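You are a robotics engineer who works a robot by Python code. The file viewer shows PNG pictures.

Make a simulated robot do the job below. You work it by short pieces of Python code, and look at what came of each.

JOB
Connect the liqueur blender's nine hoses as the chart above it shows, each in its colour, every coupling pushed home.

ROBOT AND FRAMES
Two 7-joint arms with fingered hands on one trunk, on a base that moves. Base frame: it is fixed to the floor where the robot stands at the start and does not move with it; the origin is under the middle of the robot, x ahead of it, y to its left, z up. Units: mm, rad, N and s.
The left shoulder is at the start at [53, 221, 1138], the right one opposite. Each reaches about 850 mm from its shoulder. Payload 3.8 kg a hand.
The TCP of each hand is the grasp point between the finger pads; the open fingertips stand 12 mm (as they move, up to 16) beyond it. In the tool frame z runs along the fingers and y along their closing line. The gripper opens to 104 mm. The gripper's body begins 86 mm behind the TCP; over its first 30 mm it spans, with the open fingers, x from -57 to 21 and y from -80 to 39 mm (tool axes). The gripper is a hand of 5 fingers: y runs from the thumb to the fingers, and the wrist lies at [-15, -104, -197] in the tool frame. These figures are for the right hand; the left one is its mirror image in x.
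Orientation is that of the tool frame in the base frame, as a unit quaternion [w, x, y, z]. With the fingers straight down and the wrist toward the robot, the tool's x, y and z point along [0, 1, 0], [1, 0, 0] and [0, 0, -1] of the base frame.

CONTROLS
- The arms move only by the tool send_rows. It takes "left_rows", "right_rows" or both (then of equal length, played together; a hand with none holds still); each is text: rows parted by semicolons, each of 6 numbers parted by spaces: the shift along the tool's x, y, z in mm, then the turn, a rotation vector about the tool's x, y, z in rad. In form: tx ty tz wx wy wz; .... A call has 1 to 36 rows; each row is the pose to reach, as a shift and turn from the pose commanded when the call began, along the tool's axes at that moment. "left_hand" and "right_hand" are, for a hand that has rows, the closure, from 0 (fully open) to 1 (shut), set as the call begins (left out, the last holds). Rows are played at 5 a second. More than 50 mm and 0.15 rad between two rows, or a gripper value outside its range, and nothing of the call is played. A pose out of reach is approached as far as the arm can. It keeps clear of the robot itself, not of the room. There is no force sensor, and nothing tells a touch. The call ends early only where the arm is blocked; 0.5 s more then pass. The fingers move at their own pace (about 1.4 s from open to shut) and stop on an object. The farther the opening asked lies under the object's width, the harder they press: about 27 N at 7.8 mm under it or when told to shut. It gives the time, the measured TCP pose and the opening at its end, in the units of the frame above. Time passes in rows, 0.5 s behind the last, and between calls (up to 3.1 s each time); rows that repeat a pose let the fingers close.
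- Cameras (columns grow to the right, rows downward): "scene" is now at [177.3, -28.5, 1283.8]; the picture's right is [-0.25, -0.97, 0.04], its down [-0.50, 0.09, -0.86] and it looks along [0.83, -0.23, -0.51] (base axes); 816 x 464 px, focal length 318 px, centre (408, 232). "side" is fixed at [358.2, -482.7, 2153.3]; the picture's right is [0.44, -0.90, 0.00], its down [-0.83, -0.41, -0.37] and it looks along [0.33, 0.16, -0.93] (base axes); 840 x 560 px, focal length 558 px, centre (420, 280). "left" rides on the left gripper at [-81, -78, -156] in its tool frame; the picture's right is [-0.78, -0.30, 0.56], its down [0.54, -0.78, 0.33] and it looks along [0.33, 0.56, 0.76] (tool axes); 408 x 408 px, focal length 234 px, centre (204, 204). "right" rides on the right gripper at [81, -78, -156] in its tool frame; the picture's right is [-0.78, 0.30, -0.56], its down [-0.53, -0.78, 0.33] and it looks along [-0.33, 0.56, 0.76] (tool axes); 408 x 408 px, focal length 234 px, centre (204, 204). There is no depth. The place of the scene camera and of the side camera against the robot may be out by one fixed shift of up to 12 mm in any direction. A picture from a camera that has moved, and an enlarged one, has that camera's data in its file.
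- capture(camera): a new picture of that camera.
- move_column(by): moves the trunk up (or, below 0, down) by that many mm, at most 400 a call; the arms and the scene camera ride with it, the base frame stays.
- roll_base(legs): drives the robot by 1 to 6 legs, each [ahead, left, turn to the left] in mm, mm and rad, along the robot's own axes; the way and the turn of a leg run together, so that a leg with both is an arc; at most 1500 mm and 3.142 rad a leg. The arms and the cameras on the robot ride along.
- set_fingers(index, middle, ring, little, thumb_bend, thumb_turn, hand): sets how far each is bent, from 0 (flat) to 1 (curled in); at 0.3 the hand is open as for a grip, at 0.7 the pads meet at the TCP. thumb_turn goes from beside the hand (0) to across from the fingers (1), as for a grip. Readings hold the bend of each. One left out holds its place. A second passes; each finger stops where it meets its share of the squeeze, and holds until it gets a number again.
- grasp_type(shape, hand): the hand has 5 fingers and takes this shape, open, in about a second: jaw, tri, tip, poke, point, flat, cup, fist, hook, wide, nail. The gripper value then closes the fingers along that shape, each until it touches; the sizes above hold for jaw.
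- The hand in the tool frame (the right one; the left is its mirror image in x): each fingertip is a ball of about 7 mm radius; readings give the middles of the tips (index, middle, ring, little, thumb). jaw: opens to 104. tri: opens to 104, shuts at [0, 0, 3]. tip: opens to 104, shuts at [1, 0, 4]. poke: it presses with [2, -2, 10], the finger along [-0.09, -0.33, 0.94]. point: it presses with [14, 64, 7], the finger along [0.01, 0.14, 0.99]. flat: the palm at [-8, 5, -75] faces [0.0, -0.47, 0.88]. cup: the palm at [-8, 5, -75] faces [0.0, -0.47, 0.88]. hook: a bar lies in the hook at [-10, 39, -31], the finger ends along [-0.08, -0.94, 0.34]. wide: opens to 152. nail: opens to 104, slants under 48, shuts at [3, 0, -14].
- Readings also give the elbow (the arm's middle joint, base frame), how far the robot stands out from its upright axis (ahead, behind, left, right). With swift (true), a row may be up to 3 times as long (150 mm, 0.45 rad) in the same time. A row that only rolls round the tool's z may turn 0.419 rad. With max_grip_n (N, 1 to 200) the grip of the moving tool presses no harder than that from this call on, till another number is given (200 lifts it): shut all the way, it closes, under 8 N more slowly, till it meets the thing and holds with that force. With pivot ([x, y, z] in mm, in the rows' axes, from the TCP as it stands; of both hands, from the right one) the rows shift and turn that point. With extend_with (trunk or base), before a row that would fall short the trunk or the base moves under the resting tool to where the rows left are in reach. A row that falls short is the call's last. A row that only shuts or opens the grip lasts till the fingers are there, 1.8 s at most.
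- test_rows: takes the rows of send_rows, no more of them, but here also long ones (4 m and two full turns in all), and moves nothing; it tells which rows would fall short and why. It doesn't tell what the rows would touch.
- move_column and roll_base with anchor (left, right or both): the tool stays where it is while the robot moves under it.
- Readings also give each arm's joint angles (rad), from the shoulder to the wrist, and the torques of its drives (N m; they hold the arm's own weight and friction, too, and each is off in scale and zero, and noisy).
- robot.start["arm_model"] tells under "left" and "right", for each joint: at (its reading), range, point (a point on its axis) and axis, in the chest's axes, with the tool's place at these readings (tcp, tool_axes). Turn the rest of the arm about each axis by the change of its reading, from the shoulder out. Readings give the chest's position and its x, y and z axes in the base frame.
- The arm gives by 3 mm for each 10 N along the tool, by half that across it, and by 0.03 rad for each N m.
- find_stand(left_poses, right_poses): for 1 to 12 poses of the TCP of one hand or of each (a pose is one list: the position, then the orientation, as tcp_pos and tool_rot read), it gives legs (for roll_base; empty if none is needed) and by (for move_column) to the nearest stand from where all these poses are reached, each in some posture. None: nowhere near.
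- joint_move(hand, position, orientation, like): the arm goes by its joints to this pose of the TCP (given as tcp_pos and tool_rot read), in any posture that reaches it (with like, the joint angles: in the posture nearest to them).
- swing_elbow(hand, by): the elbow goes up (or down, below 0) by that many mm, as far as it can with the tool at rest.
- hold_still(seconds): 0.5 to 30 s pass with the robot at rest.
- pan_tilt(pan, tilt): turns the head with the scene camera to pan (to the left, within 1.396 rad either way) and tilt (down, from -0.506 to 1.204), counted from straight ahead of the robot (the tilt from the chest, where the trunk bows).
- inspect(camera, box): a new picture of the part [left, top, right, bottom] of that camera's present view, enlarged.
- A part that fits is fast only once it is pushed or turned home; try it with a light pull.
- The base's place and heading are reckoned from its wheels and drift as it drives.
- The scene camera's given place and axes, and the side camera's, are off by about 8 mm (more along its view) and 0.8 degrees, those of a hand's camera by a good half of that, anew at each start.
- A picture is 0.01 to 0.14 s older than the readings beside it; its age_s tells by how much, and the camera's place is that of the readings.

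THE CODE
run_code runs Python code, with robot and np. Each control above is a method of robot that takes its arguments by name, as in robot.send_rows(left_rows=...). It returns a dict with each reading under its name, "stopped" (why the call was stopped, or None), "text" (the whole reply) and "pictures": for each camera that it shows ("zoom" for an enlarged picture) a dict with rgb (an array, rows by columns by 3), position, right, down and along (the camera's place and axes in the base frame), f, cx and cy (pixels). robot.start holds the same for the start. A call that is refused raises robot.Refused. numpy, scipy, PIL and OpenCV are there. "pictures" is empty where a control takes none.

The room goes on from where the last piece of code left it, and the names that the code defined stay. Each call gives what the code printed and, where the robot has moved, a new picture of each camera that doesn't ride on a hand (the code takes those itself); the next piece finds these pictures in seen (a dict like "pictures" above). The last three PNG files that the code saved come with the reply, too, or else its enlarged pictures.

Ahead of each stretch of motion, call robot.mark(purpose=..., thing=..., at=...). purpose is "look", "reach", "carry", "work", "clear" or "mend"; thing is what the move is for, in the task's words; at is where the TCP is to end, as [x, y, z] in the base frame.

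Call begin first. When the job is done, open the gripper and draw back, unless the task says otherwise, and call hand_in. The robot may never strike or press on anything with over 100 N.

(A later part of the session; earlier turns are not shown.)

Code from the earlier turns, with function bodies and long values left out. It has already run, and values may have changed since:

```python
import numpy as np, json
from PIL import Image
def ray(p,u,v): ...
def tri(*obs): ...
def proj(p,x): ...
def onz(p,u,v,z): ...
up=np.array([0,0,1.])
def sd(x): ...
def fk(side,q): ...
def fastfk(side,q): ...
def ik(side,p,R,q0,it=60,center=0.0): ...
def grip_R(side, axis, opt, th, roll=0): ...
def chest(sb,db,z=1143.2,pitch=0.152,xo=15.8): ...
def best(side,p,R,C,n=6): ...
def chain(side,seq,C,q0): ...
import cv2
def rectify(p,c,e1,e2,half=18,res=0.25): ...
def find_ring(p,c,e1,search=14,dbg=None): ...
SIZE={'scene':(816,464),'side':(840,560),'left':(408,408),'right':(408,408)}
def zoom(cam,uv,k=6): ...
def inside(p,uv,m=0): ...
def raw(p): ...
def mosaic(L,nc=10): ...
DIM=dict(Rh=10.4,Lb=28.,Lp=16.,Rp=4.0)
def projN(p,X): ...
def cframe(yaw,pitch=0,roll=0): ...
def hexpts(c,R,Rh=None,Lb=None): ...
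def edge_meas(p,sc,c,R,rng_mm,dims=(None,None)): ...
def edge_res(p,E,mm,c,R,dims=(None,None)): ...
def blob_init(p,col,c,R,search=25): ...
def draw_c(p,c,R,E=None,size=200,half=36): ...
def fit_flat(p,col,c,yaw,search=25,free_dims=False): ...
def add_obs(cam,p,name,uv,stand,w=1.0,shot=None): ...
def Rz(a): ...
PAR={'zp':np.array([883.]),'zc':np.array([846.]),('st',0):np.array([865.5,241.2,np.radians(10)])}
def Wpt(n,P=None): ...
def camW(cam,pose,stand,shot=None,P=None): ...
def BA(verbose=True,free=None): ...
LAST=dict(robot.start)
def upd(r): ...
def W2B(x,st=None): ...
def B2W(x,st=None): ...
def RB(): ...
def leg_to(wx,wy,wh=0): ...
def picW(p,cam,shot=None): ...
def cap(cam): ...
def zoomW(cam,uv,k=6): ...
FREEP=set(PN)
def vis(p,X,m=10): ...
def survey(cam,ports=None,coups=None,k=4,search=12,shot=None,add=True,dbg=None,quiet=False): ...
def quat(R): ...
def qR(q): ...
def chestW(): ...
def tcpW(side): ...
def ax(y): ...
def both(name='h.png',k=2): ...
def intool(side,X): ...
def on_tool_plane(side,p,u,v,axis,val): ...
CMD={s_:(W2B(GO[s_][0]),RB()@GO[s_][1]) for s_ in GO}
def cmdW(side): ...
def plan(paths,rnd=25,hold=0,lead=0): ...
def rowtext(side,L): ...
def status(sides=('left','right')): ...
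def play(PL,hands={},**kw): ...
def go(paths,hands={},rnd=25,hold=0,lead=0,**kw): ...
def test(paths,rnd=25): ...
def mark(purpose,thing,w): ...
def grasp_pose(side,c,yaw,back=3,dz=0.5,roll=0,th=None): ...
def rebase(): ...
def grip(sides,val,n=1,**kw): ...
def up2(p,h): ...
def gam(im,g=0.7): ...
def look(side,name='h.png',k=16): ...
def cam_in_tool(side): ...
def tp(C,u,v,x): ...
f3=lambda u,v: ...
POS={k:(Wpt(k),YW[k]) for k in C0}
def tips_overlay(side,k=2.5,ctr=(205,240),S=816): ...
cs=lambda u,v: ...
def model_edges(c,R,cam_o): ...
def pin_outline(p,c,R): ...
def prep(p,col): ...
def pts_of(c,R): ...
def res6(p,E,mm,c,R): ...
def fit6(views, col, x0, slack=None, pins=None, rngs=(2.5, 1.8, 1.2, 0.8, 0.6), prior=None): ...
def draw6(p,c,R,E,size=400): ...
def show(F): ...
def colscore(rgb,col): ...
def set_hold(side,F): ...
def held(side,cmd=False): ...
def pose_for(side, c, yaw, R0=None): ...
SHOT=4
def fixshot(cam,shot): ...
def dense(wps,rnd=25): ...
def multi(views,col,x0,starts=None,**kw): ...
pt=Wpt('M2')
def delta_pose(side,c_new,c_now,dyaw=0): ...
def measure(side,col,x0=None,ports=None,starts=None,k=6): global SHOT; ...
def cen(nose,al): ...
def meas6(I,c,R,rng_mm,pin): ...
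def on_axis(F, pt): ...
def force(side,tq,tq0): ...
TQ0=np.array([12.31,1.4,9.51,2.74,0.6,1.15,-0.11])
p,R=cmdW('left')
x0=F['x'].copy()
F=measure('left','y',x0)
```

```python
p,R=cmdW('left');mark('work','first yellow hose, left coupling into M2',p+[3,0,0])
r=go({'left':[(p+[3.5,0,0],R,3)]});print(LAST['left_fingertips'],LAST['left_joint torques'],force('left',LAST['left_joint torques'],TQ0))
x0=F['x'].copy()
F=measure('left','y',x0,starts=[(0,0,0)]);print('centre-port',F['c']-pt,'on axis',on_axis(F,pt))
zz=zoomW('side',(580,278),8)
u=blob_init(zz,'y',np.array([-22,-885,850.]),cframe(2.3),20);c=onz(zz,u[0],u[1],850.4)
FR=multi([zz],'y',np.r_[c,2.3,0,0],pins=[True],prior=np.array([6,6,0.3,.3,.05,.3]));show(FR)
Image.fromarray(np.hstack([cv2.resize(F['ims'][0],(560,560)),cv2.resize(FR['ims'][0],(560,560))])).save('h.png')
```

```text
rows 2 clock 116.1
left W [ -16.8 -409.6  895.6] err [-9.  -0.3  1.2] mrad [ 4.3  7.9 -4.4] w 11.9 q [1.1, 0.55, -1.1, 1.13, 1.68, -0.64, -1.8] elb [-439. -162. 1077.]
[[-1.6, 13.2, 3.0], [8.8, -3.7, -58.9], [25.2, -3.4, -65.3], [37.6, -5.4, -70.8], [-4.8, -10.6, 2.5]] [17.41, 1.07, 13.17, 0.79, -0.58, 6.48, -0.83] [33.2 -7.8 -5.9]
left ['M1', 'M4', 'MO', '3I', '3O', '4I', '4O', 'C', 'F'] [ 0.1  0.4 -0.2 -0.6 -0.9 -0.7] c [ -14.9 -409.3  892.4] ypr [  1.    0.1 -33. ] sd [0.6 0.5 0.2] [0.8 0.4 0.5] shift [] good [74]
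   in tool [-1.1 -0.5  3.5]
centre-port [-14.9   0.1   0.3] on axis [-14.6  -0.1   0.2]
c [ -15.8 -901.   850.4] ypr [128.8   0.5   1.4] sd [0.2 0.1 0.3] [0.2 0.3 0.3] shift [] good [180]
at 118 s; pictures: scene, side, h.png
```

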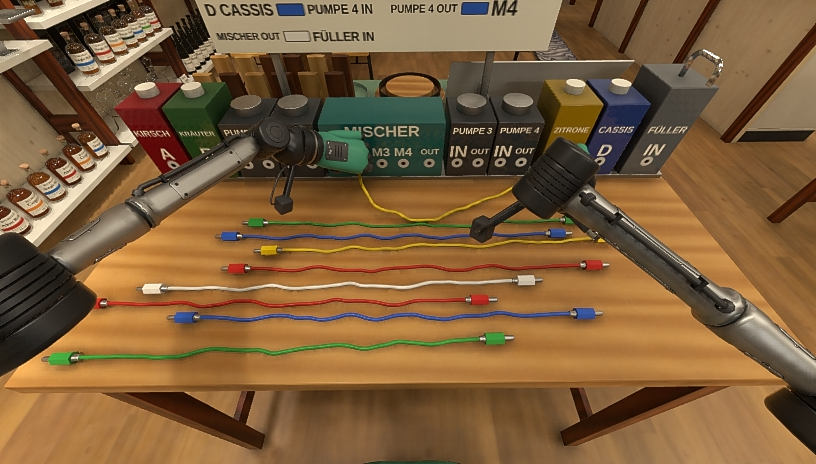

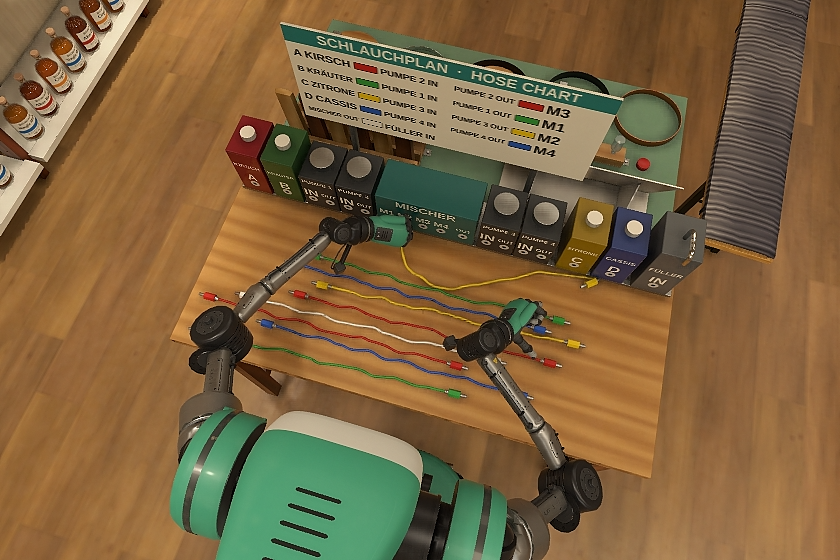

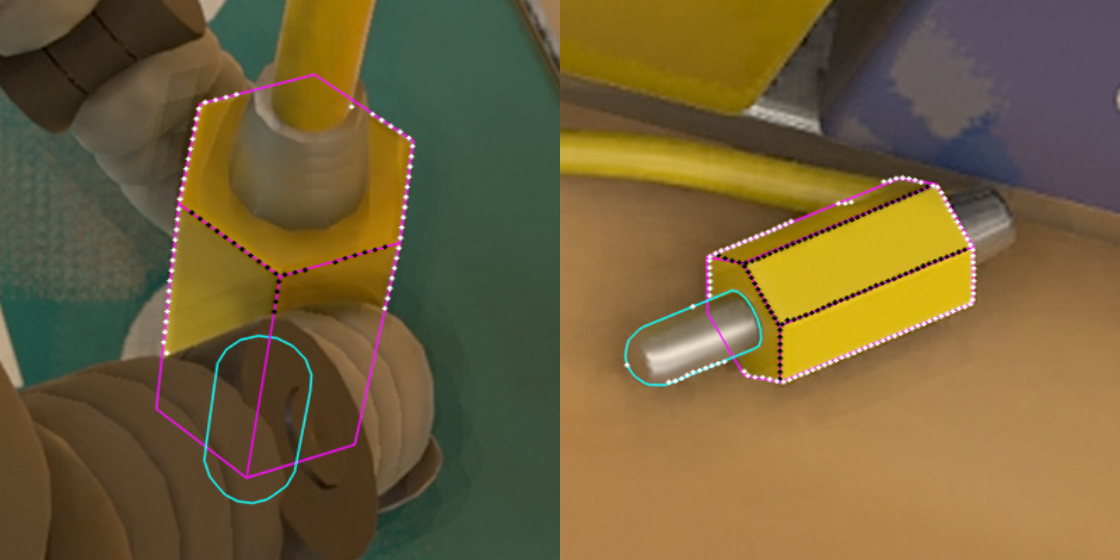

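```python
p,R=cmdW('left');mark('clear','first yellow hose, left coupling in M2',p+[-10,0,0])
r=go({'left':[(p+[-10,0,0],R,8)]})
FREEP.discard('M2');DONE={'M2':'y'}
ZT=PAR['zc'][0]-8
def topview(name='top.png',res=0.7,zs=None,cam='side',srange=(-80,1120),drange=(-20,450),grid=True):
    # the table as seen from above, put together from enlarged side pictures
    full=cap(cam);zz=ZT+4 if zs is None else zs
    S,Dd=np.meshgrid(np.arange(*srange,res),np.arange(*drange,res));X=np.stack([-Dd,-S,np.full_like(S,zz)],-1);uv=projN(full,X)
    W,H=SIZE[cam];k=3;out=np.zeros(S.shape+(3,),'u1');lo=np.maximum(uv.reshape(-1,2).min(0),0);hi=np.minimum(uv.reshape(-1,2).max(0),[W,H])
    for u in np.arange(lo[0]+W/k/2-2,hi[0]+W/k/2-3,W/k-6):
        for v in np.arange(lo[1]+H/k/2-2,hi[1]+H/k/2-3,H/k-6):
            p=zoomW(cam,(u,v),k);q=(projN(p,X)-0.5).astype('f4');m=(q[...,0]>1)&(q[...,0]<W-2)&(q[...,1]>1)&(q[...,1]<H-2)
            out[m]=cv2.remap(np.ascontiguousarray(p['rgb']),q[...,0],q[...,1],cv2.INTER_LINEAR)[m]
    if grid:
        for s in range(0,1101,100):
            x=int((s-srange[0])/res);cv2.line(out,(x,0),(x,12),(255,255,255),1);cv2.putText(out,str(s),(x+2,22),0,0.45,(255,255,255),1)
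            for d in range(0,451,100): cv2.drawMarker(out,(x,int((d-drange[0])/res)),(255,255,255),cv2.MARKER_CROSS,7)
    Image.fromarray(out).save(name);return out
tv=topview()
```

```text
rows 2 clock 118.4
left W [ -18.3 -408.9  894. ] err [-0.5  0.5 -0.4] mrad [3.7 1.6 0. ] w 11.6 q [1.09, 0.57, -1.1, 1.17, 1.66, -0.62, -1.77] elb [-441. -158. 1075.]
at 121 s; pictures: scene, side, top.png
```

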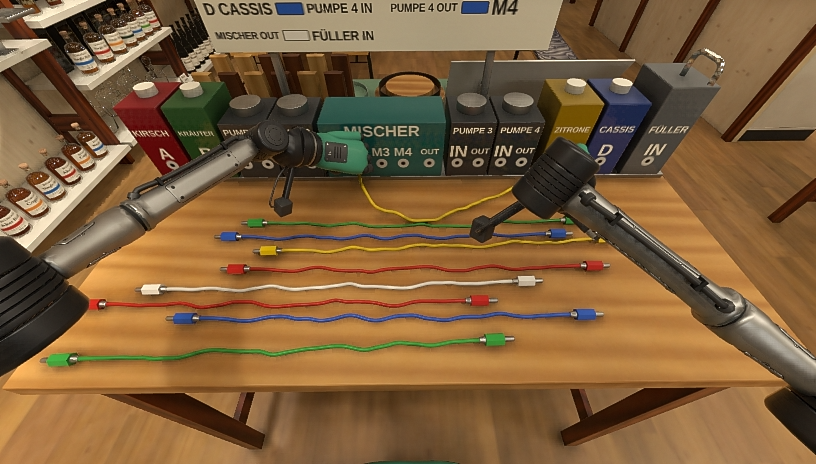

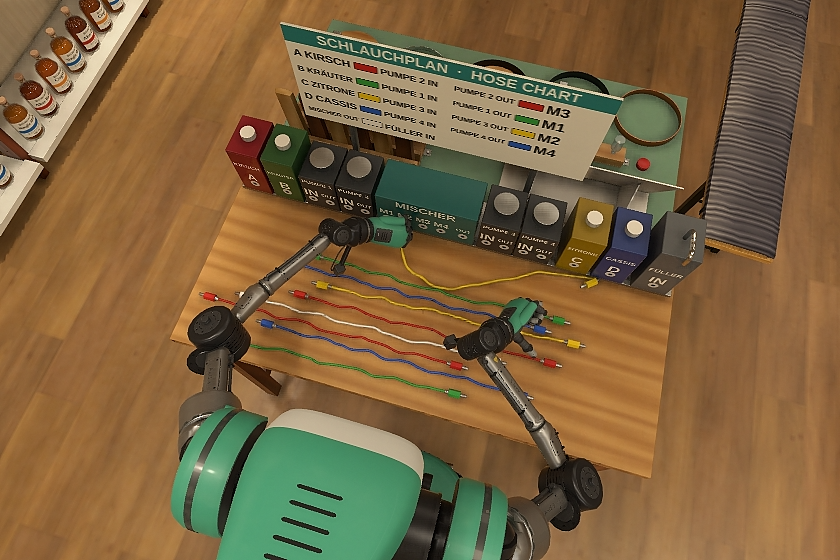

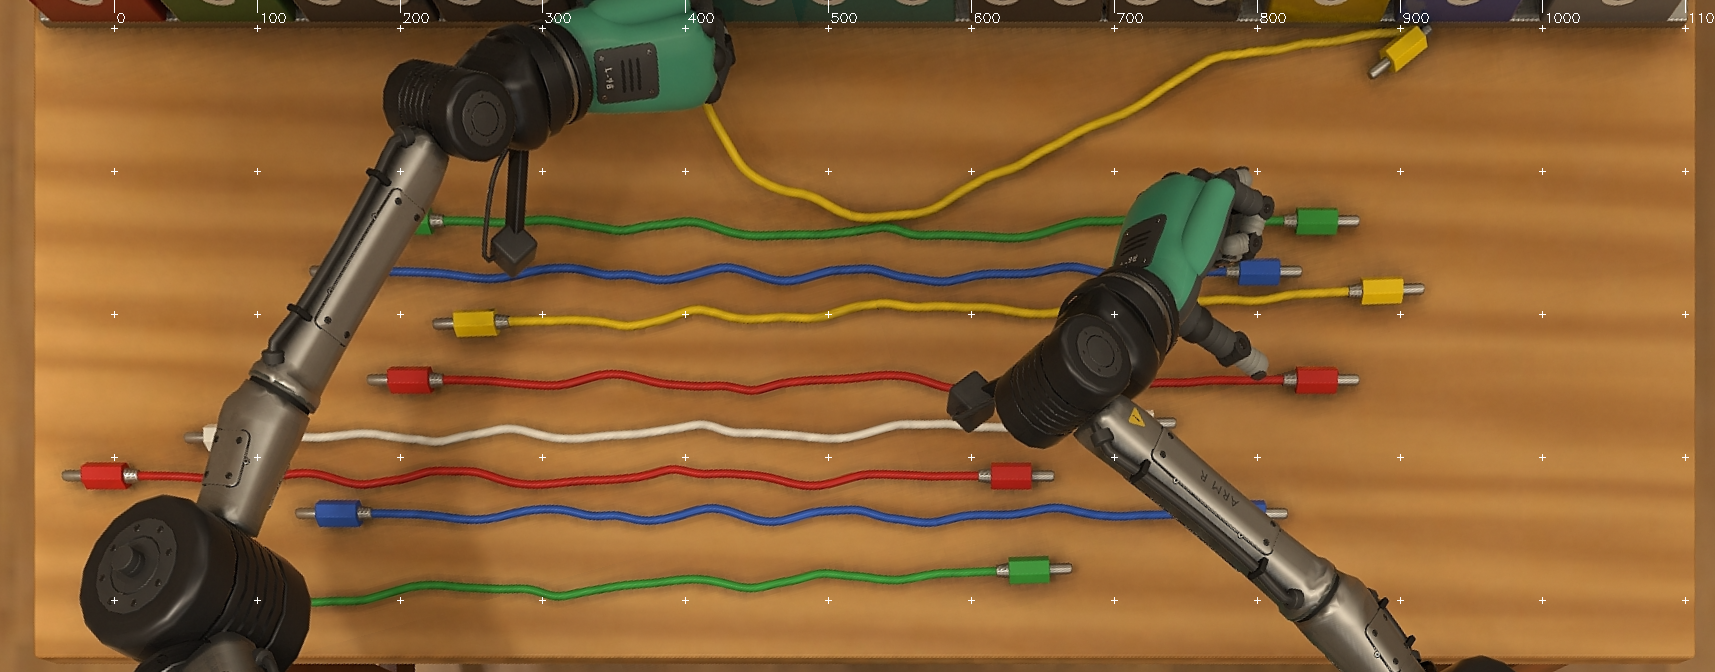

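```python
def hose_at(tv,col,s,d0,res=0.7,srange=(-80,1120),drange=(-20,450),win=14):
    sc=colscore(tv,col);out=[]
    for ss in np.arange(s-12,s+12.1,2):
        i=int((ss-srange[0])/res);j0=int((d0-win-drange[0])/res);w=sc[j0:j0+int(2*win/res),i];out.append((ss,(np.arange(len(w))*w).sum()/w.sum()*res+j0*res+drange[0]))
    k=np.polyfit(*np.array(out).T,1);return np.array([-np.polyval(k,s),-s,ZT+3]),np.arctan2(-1,-k[0])
hp,hy=hose_at(tv,'y',718,50);print(hp,np.degrees(hy))
PINCH={'left':np.array([0,0,3.]),'right':np.array([0,0,3.])}
def hover(side,c,yaw,h=35,back=5):
    gp,gR=grasp_pose(side,c,yaw,back=back,dz=-1.5);return gp+up*h-ax(yaw)*5,gR
pL,RL=cmdW('left')
hL=hover('left',*POS['g1L'],h=50);hR=hover('right',np.r_[hp[:2],PAR['zc'][0]],hy,back=0)
path={'left':[(pL+[-12,0,22],RL,12),(pL+[-70,25,50],Rz(0.3)@RL,35),hL],'right':[hR]}
PL=plan(path,15);PL['left']=[cmdW('left')]*2+PL['left'];PL['right']+= [PL['right'][-1]]*2
print(robot.test_rows(left_rows=rowtext('left',PL['left']),right_rows=rowtext('right',PL['right']))['text'])
mark('mend','first yellow hose, to draw its right coupling off the plinth',hR[0])
r=play(PL,{'left':1-32/104,'right':1-28/104},max_grip_n=7)
a,b=both()
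```

```text
[ -52.4 -718.   845.4] -57.99630604764456
every row is in reach
left fingertips at the last pose, as now bent (base frame): [[788.0, -2.0, 898.0], [778.0, -43.0, 947.0], [776.0, -37.0, 963.0], [775.0, -33.0, 976.0], [764.0, -8.0, 896.0]]
right fingertips at the last pose, as now bent (base frame): [[980.0, -439.0, 885.0], [914.0, -457.0, 924.0], [915.0, -463.0, 941.0], [916.0, -465.0, 954.0], [892.0, -517.0, 885.0]]
rows 20 clock 127.4
left W [-136.3 -221.2  901.7] err [-0.2 -0.4  1.1] mrad [-3.2 -1.5  2. ] w 33.6 q [0.84, 0.65, -0.96, 1.67, -0.05, -1.62, 0.44] elb [-486. -140. 1033.]
right W [ -54.6 -710.6  884.8] err [ 1.6  1.2 -1.1] mrad [-2.1 -2.  -1.4] w 28.4 q [0.81, 0.48, -0.89, 1.51, -0.02, -1.12, 0.03] elb [-477. -849. 1014.]
at 127 s; pictures: scene, side, h.png
```

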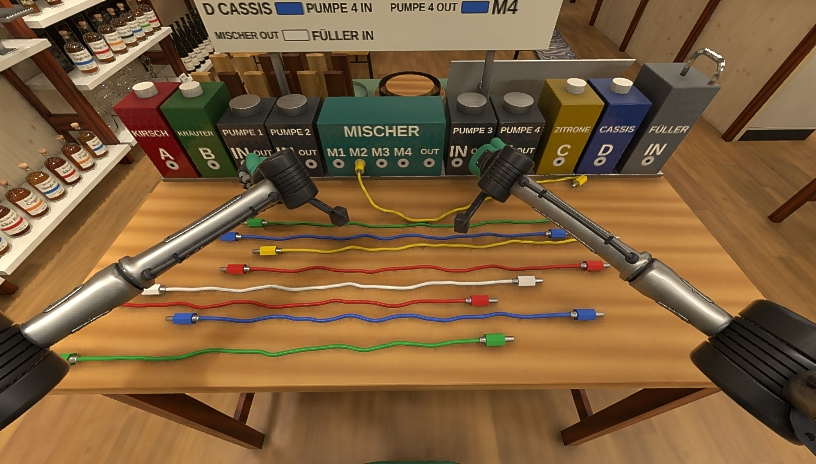

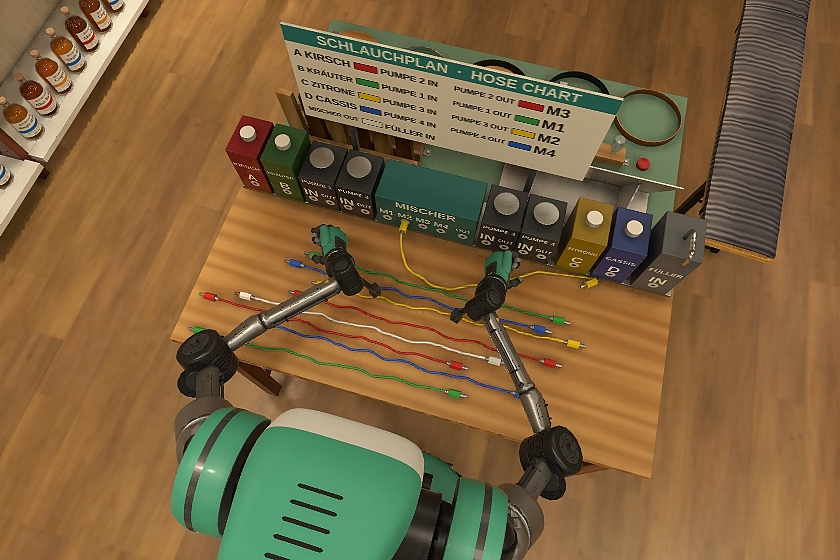

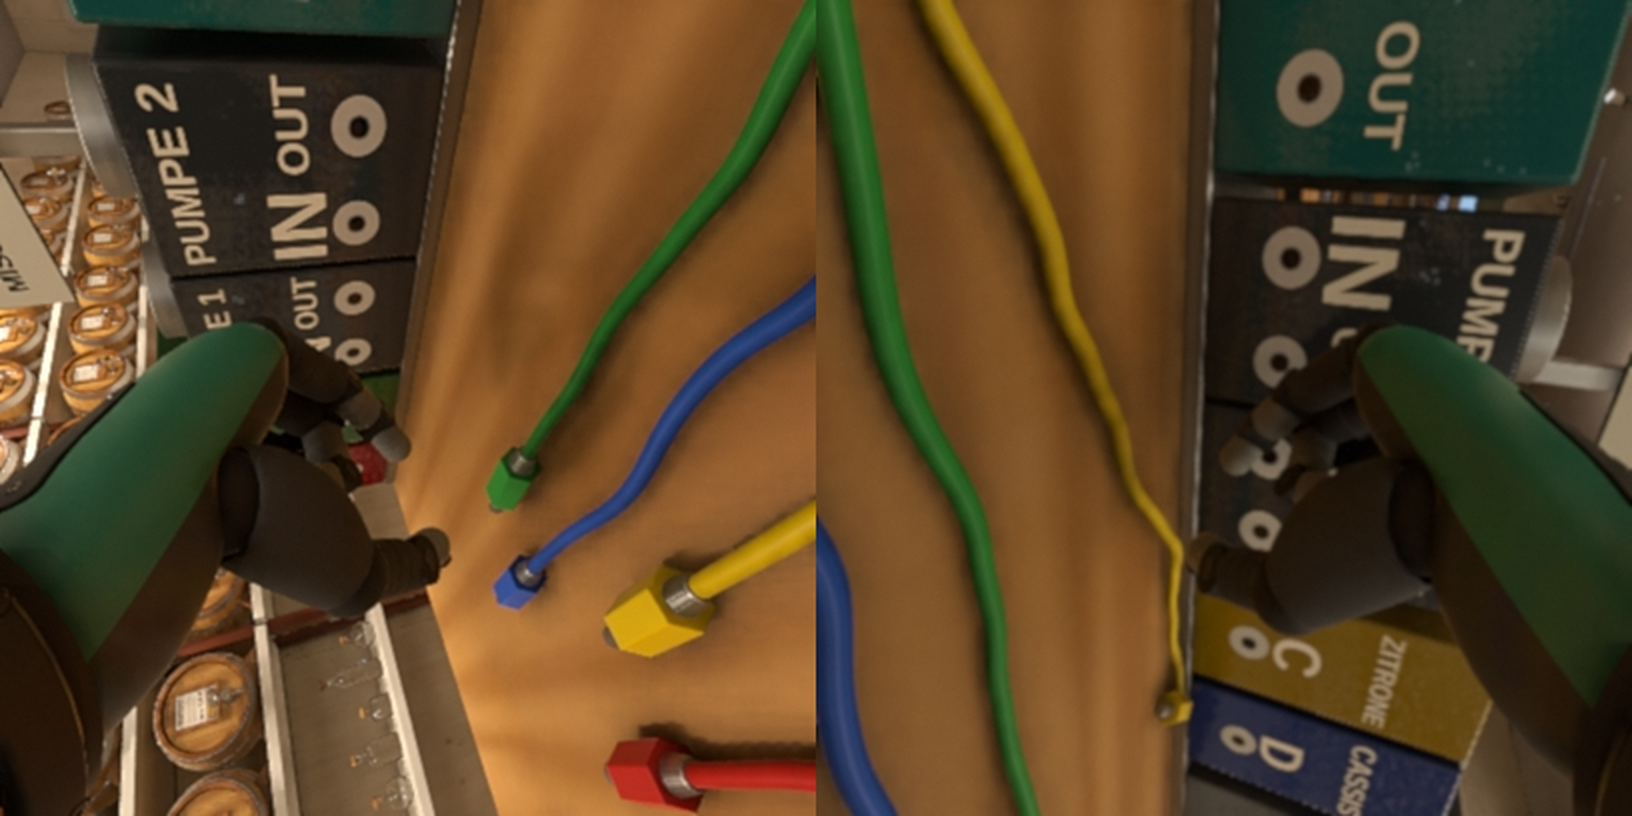

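```python
SHOT+=1
survey('right',coups=[],search=6);survey('left',coups=['g1L','b1L','r1L'],search=6)
SD=BA(verbose=1)
def seat_pic(names,cams=('side','scene'),size=260):
    rows=[]
    for cam in cams:
        full=cap(cam);L=[]
        for n in names:
            c=Wpt(n)+[-14.5,0,0];p=zoomW(cam,proj(full,c),8);mm=p['f']/((c-p['position'])@p['along']);cen=proj(p,c);k=size/(60*mm)
            M=np.array([[k,0,size/2-k*cen[0]],[0,k,size/2-k*cen[1]]]);im=gam(cv2.warpAffine(np.ascontiguousarray(p['rgb']),M,(size,size),flags=cv2.INTER_CUBIC));cv2.putText(im,n,(4,16),0,0.6,(255,255,255),2);L.append(im)
        rows.append(np.hstack(L))
    return np.vstack(rows)
Image.fromarray(seat_pic(['M2'],size=400)).save('seat.png')
gp,gR=grasp_pose('right',np.r_[hp[:2],PAR['zc'][0]],hy,back=0,dz=-3.0);print(gp)
e=tcpW('right')[0]-cmdW('right')[0];e[2]=0
mark('mend','first yellow hose, to draw its right coupling off the plinth',gp)
r=go({'right':[(gp-0.7*e,gR,12)]});print(LAST['right_fingertips'])
r=grip(['right'],1.0,max_grip_n=7);print(LAST['right_fingertips'])
z,s1=look('right')
```

```text
right {'MO': [-1.9, 1.2], '3I': [-1.5, 1.2], '4O': [-1.1, 1.6], 'C': [-0.5, 1.1], 'D': [-0.4, 1.0]}
left {'1I': [-3.8, 1.4], '1O': [-3.1, 1.2], '2I': [-2.4, 1.1], '2O': [-1.9, 1.0], 'g1L': [-2.4, -1.4], 'b1L': [-2.5, -2.3], 'r1L': [-1.7, -2.9]}
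('left', 6) 1 10 rms mm 0.08 max 0.21 F [ 0.3  0.2 -0.   0.2  0.2 -1.1]
('left', 7) 1 9 rms mm 0.08 max 0.14 F [ 0.2 -0.2 -0.1  0.8  0.6 -0.6]
('left', 8) 1 9 rms mm 0.24 max 0.65 F [ 0.  -0.7 -0.3  0.8  0.  -1.3]
('left', 9) 1 9 rms mm 0.07 max 0.19 F [-0.2  0.5 -0.2 -0.7 -1.2  1.4]
('left', 10) 1 10 rms mm 0.07 max 0.16 F [ 0.4 -0.3 -0.2  0.6  2.  -1.3]
('left', 11) 1 9 rms mm 0.04 max 0.06 C [-0.2  0.1  0.1 -1.1 -0.9 -0.1]
('right', 12) 1 5 rms mm 0.22 max 0.44 4O [ 0.3  0.3  0.4 -1.1  1.3  0.3]
('left', 12) 1 7 rms mm 0.18 max 0.41 r1L [-0.6 -0.3  0.1  4.4 -2.2  2.9]
zp [891.7] [0.8]
zc [849.8] [0.9]
('st', 0) [873.4 231.7   9.7] [0.8 0.9 0.1]
('cam', 'scene') [-3.  -1.9 -1.1 13.4  3.2  9.9] [0.7 0.9 0.6 1.1 1.4 1.1]
('cam', 'side') [ 5.   5.8 -3.7  4.3  7.4  7.2] [2.5 3.2 0.9 2.3 1.7 1.5]
('cam', 'left') [ 1.  -0.  -3.8 -5.9 -5.   1.1] [0.8 0.3 0.4 1.3 0.9 0.9]
('cam', 'right') [-4.  -0.8  2.4 -4.2  7.2  5.9] [0.9 0.6 0.5 1.6 1.4 1.4]
('st', 1) [871.9 233.8   9.6] [0.6 0.5 0.1]
[ -53.5 -716.1  848.8]
rows 4 clock 128.6
right W [ -53.6 -716.   850.5] err [1.  1.  1.7] mrad [-2.6  0.5 -2.6] w 28.4 q [0.78, 0.47, -0.9, 1.43, -0.08, -1.04, 0.07] elb [-482. -847. 1006.]
[[0.4, 19.9, 4.2], [-9.4, -4.2, -46.7], [-25.0, -7.0, -55.1], [-35.8, -9.3, -62.5], [0.3, -21.7, 3.7]]
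rows 1 clock 129.3
right W [ -52.7 -714.1  851.2] err [2.  2.9 2.4] mrad [-0.6 -3.  -0.8] w 15.1 q [0.78, 0.47, -0.9, 1.43, -0.08, -1.04, 0.07] elb [-481. -849. 1005.]
[[0.6, 17.5, 5.1], [-9.4, -4.2, -46.7], [-25.0, -7.0, -55.1], [-35.8, -9.3, -62.5], [0.0, -16.0, 3.4]]
at 129 s; pictures: scene, side, seat.png, h.png
```

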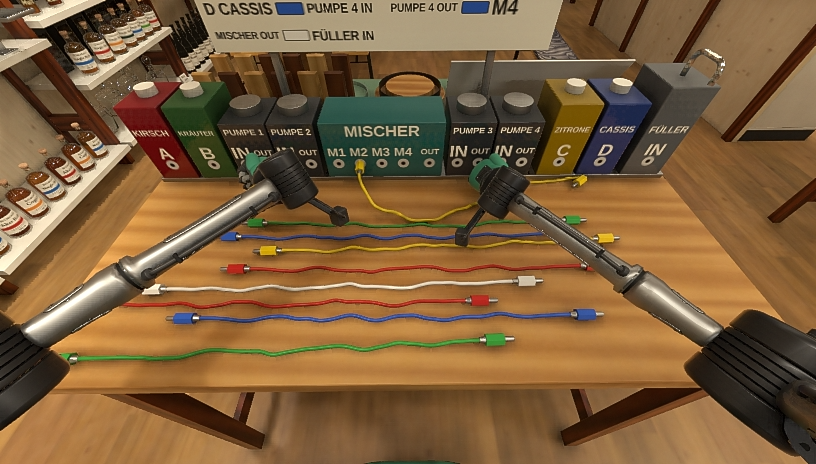

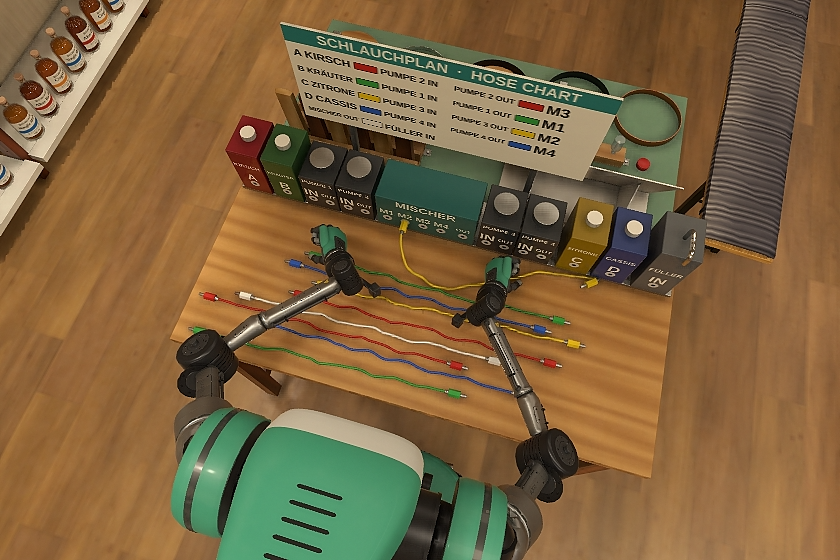

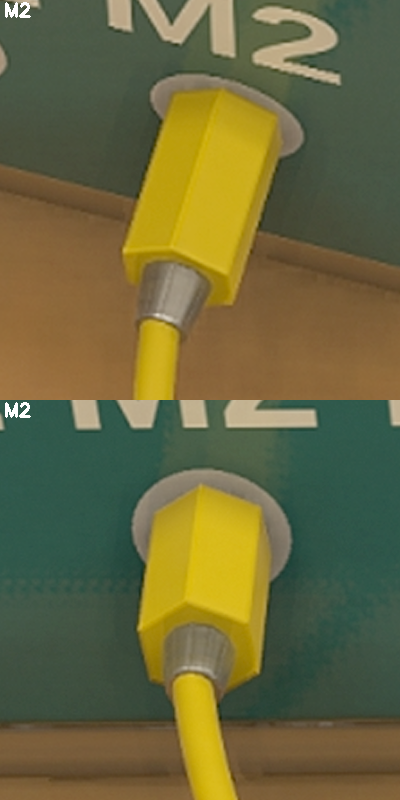

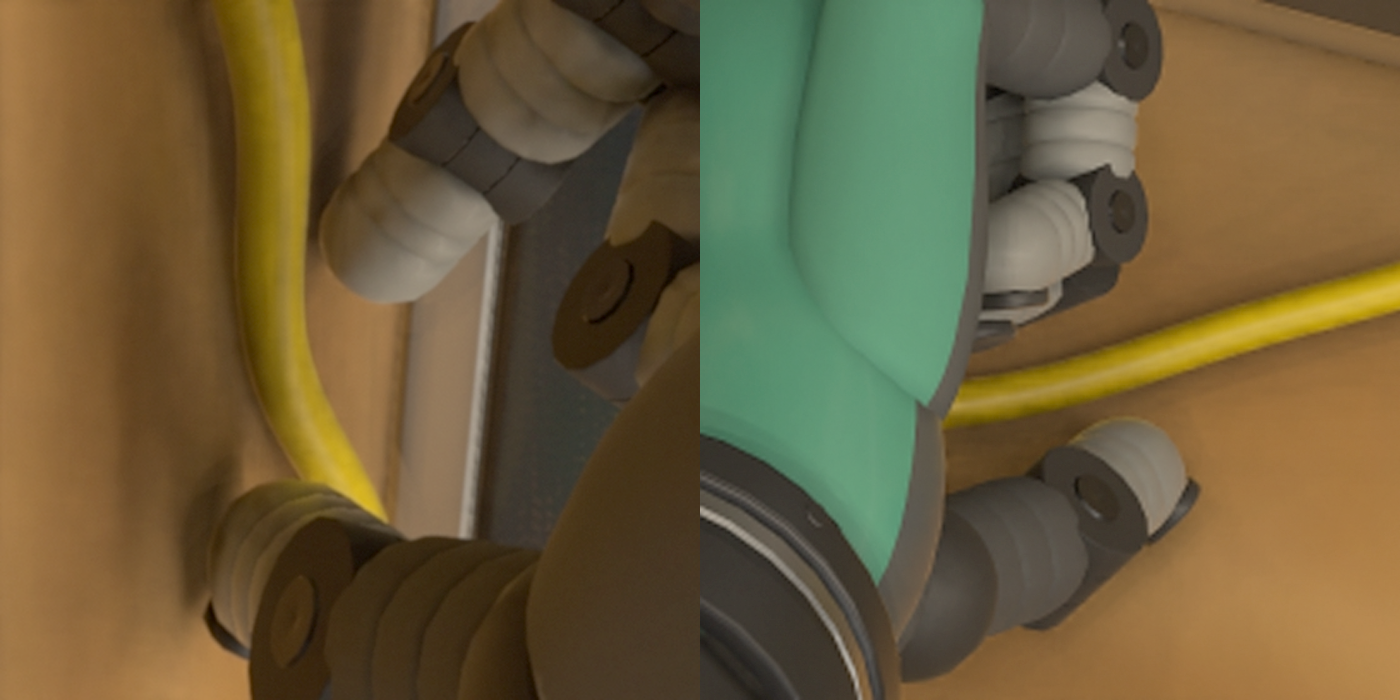

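```python
import time;time.sleep(3)
z,s1=look('right')
def tips_now(side):
    r=robot.test_rows(**{side+'_rows':'0 0 0 0 0 0'});T=np.array(json.loads(r['text'].split('(base frame): ')[1].split('\n')[0]));p,R=CMD[side];return (T-p)@R
print(tips_now('right'))
```

```text
[[  0.4  18.    5.2]
 [ -8.5  -2.4 -47.3]
 [-24.5  -5.6 -55. ]
 [-35.6  -7.6 -62.1]
 [  0.  -14.    2.7]]
at 129 s; pictures: scene, side, h.png
```

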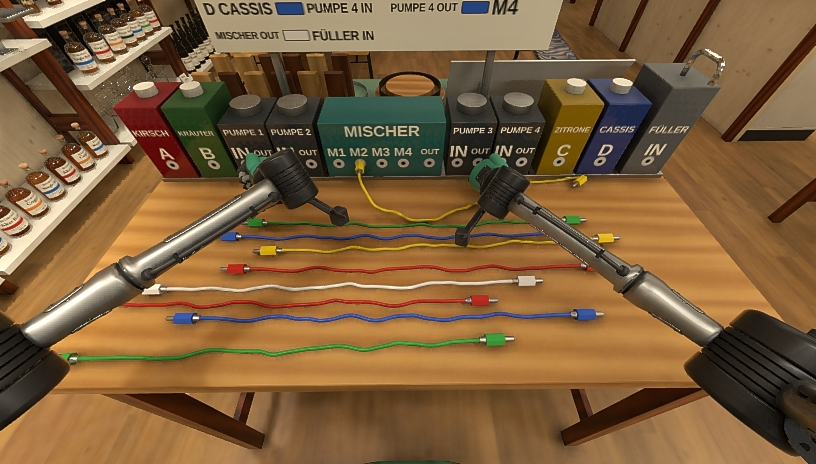

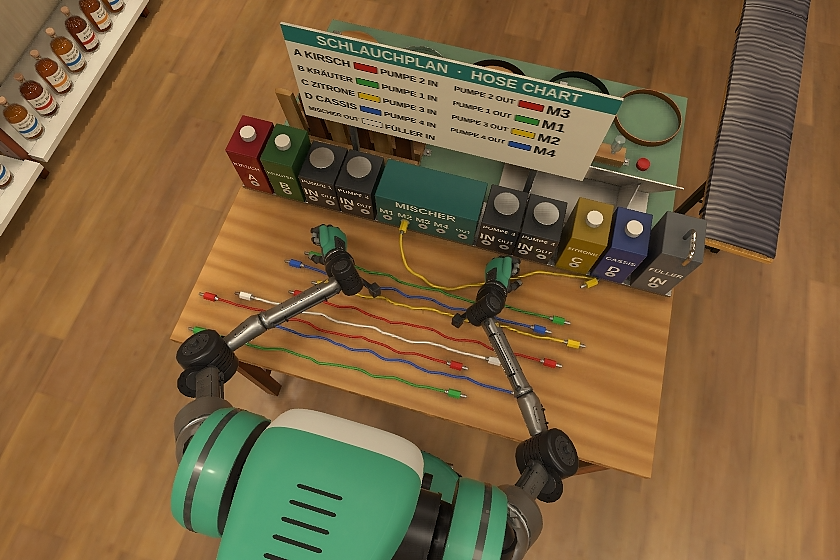

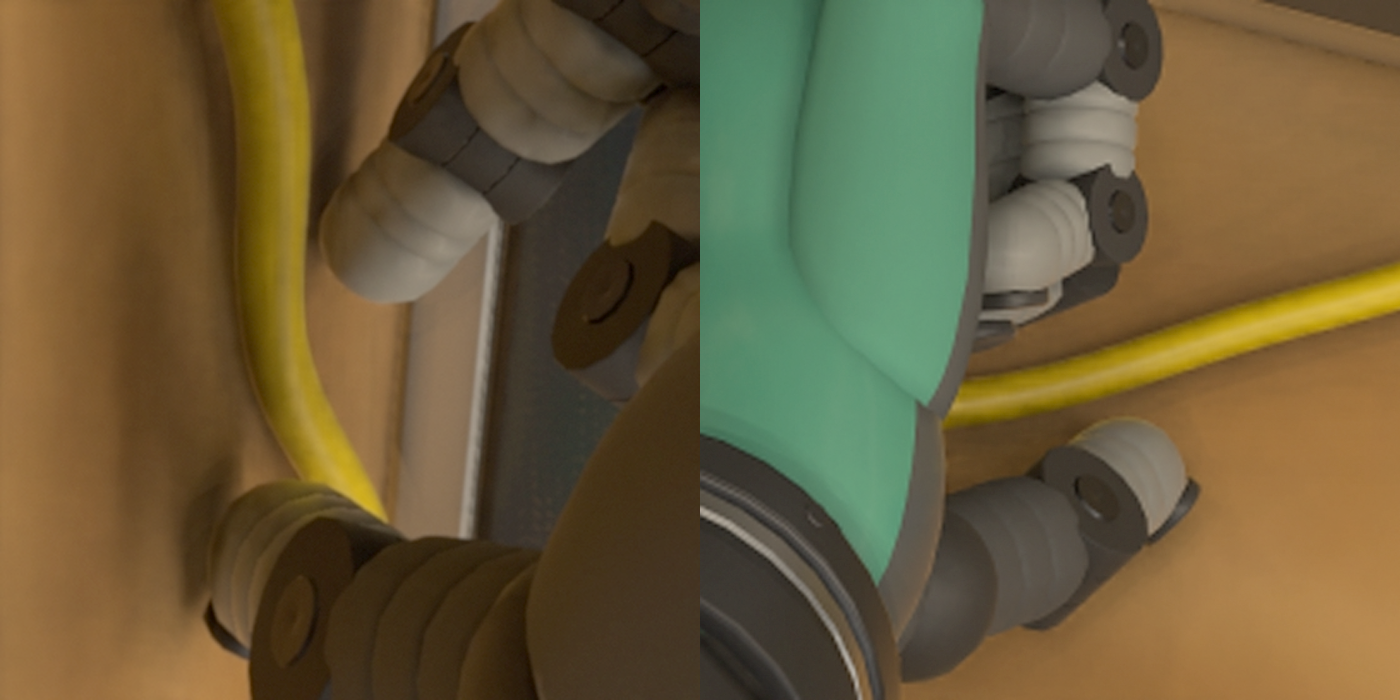

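```python
p,R=cmdW('right');q=(p+up*1.8,R)
r=play({'right':[q]*7},{'right':1.0},max_grip_n=7);print(LAST['right_fingertips'])
z,s1=look('right')
```

```text
rows 7 clock 131.2
right W [ -53.2 -715.5  851.3] err [1.4 1.5 0.7] mrad [-0.3 -4.1 -3.2] w 0.1 q [0.78, 0.47, -0.9, 1.44, -0.08, -1.04, 0.07] elb [-481. -847. 1006.]
[[3.1, 6.1, 4.5], [-8.4, -4.2, -54.2], [-25.7, -6.9, -62.2], [-36.1, -8.0, -69.2], [1.5, -7.0, 3.7]]
at 131 s; pictures: scene, side, h.png
```

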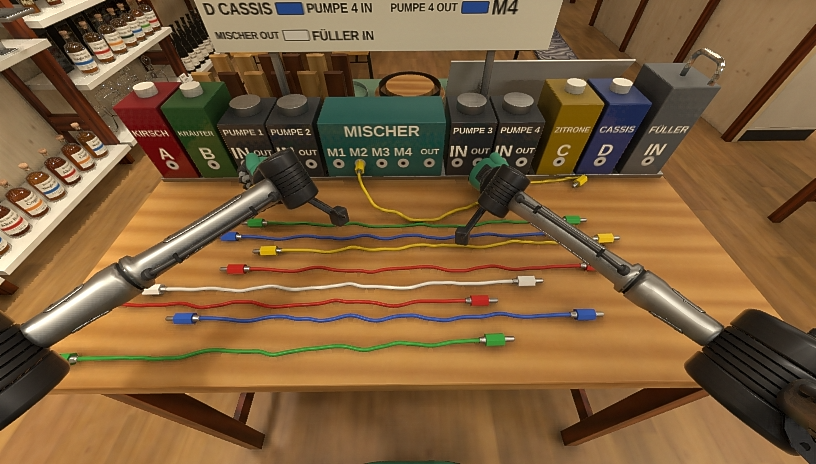

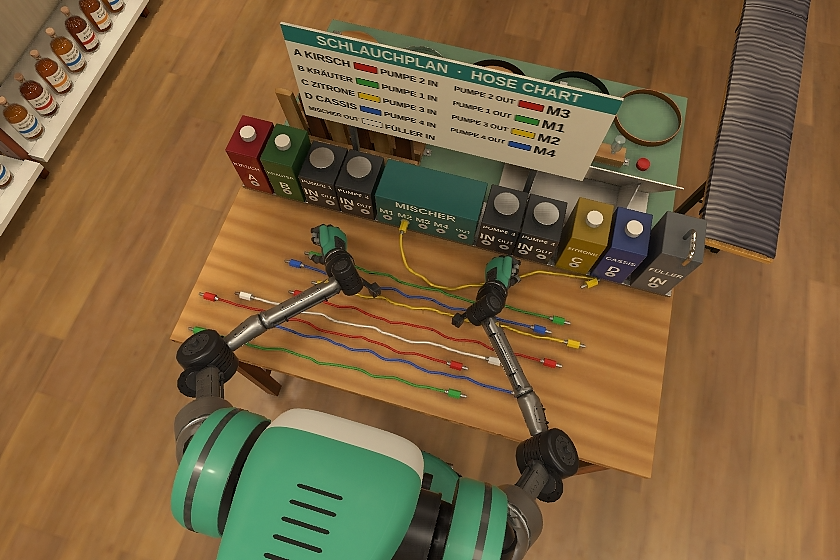

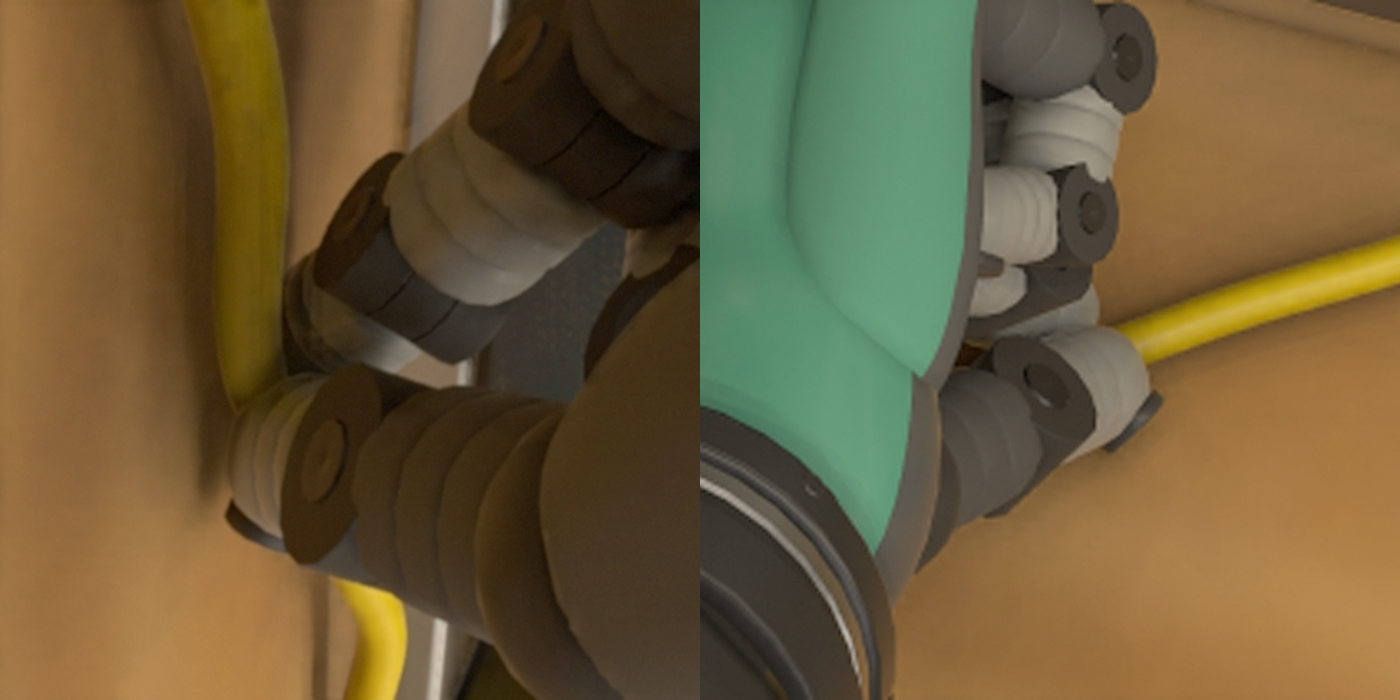

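```python
p,R=cmdW('right');mark('mend','first yellow hose, to draw its right coupling off the plinth',p+[-55,25,20])
r=go({'right':[(p+[-45,20,0],R,12),(p+[-55,25,20],R,10)]},rnd=4);print(LAST['right_fingertips'])
z,s1=look('right',k=6)
```

```text
rows 7 clock 133.1
right W [-109.8 -692.2  869.9] err [-0.2 -0.2 -0.7] mrad [-0.1  1.  -2.2] w 0.1 q [0.69, 0.52, -0.9, 1.71, -0.11, -1.22, 0.1] elb [-503. -860.  992.]
[[1.6, 5.3, 3.4], [-9.5, -4.2, -53.7], [-25.2, -5.7, -61.5], [-36.9, -6.4, -67.2], [0.1, -7.0, 3.8]]
at 133 s; pictures: scene, side, h.png
```

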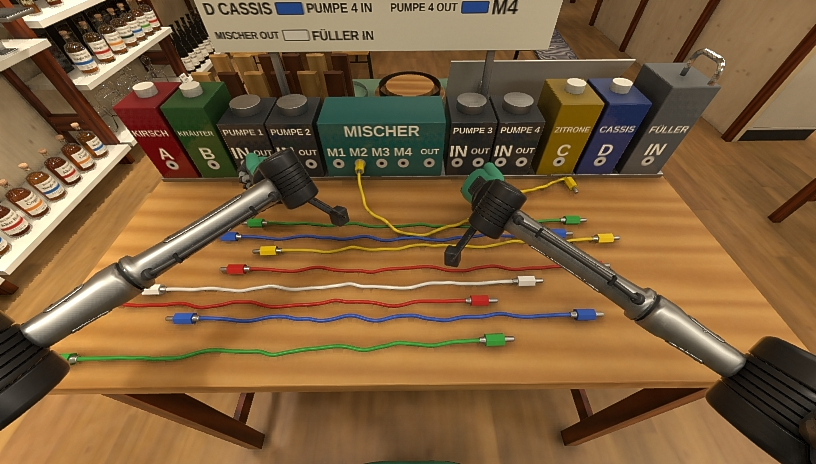

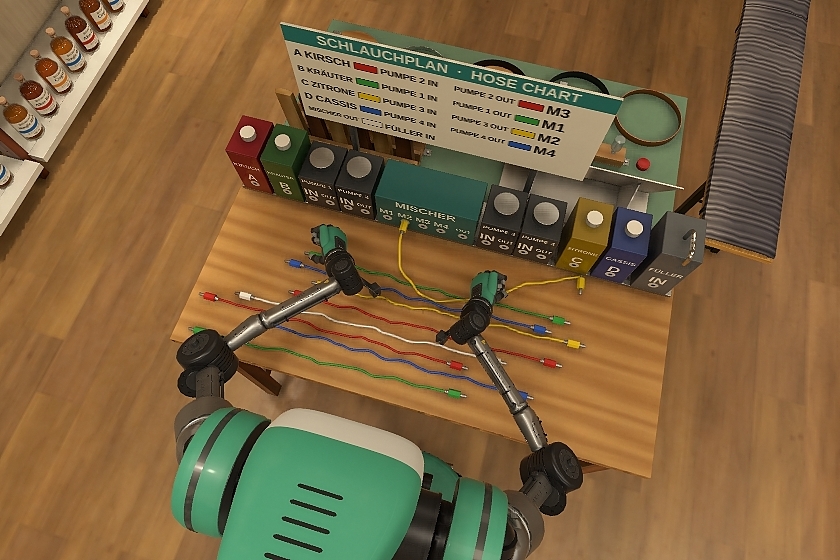

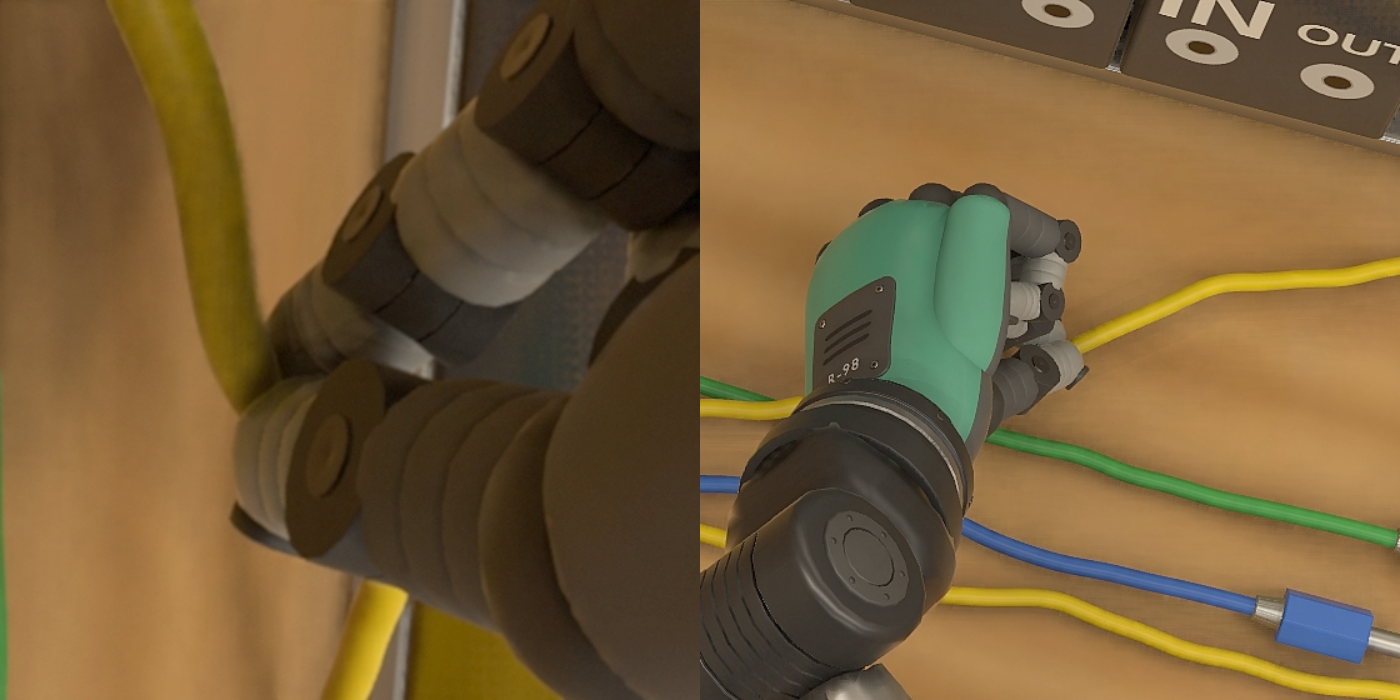

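```python
p,R=cmdW('right');tg=np.array([-225,-605,855.]);mark('mend','first yellow hose, to draw its right coupling off the plinth',tg)
r=go({'right':[(np.array([-200,-625,875.]),R,22),(tg,R,12)]},rnd=10)
p,R=cmdW('right');mark('clear','first yellow hose',p+[25,-30,50])
r=go({'right':[(p+up*22,R,12),(p+[25,-30,50],R,25)]},{'right':1-32/104},lead=2,rnd=8)
tv=topview(srange=(350,1000),drange=(-20,330),res=0.5)
```

```text
rows 10 clock 135.6
right W [-223.3 -603.8  854.8] err [ 1.7  1.2 -0.2] mrad [ 0.2 -0.4  1.3] w 0.1 q [0.54, 0.44, -1.07, 1.95, -0.36, -1.5, 0.23] elb [-533. -833.  961.]
rows 7 clock 138.3
right W [-199.  -633.7  903.4] err [ 1.   1.3 -1.6] mrad [ 0.2 -0.4  1.3] w 33.5 q [0.61, 0.5, -0.97, 2.02, -0.22, -1.53, 0.14] elb [-522. -856.  980.]
at 138 s; pictures: scene, side, top.png
```

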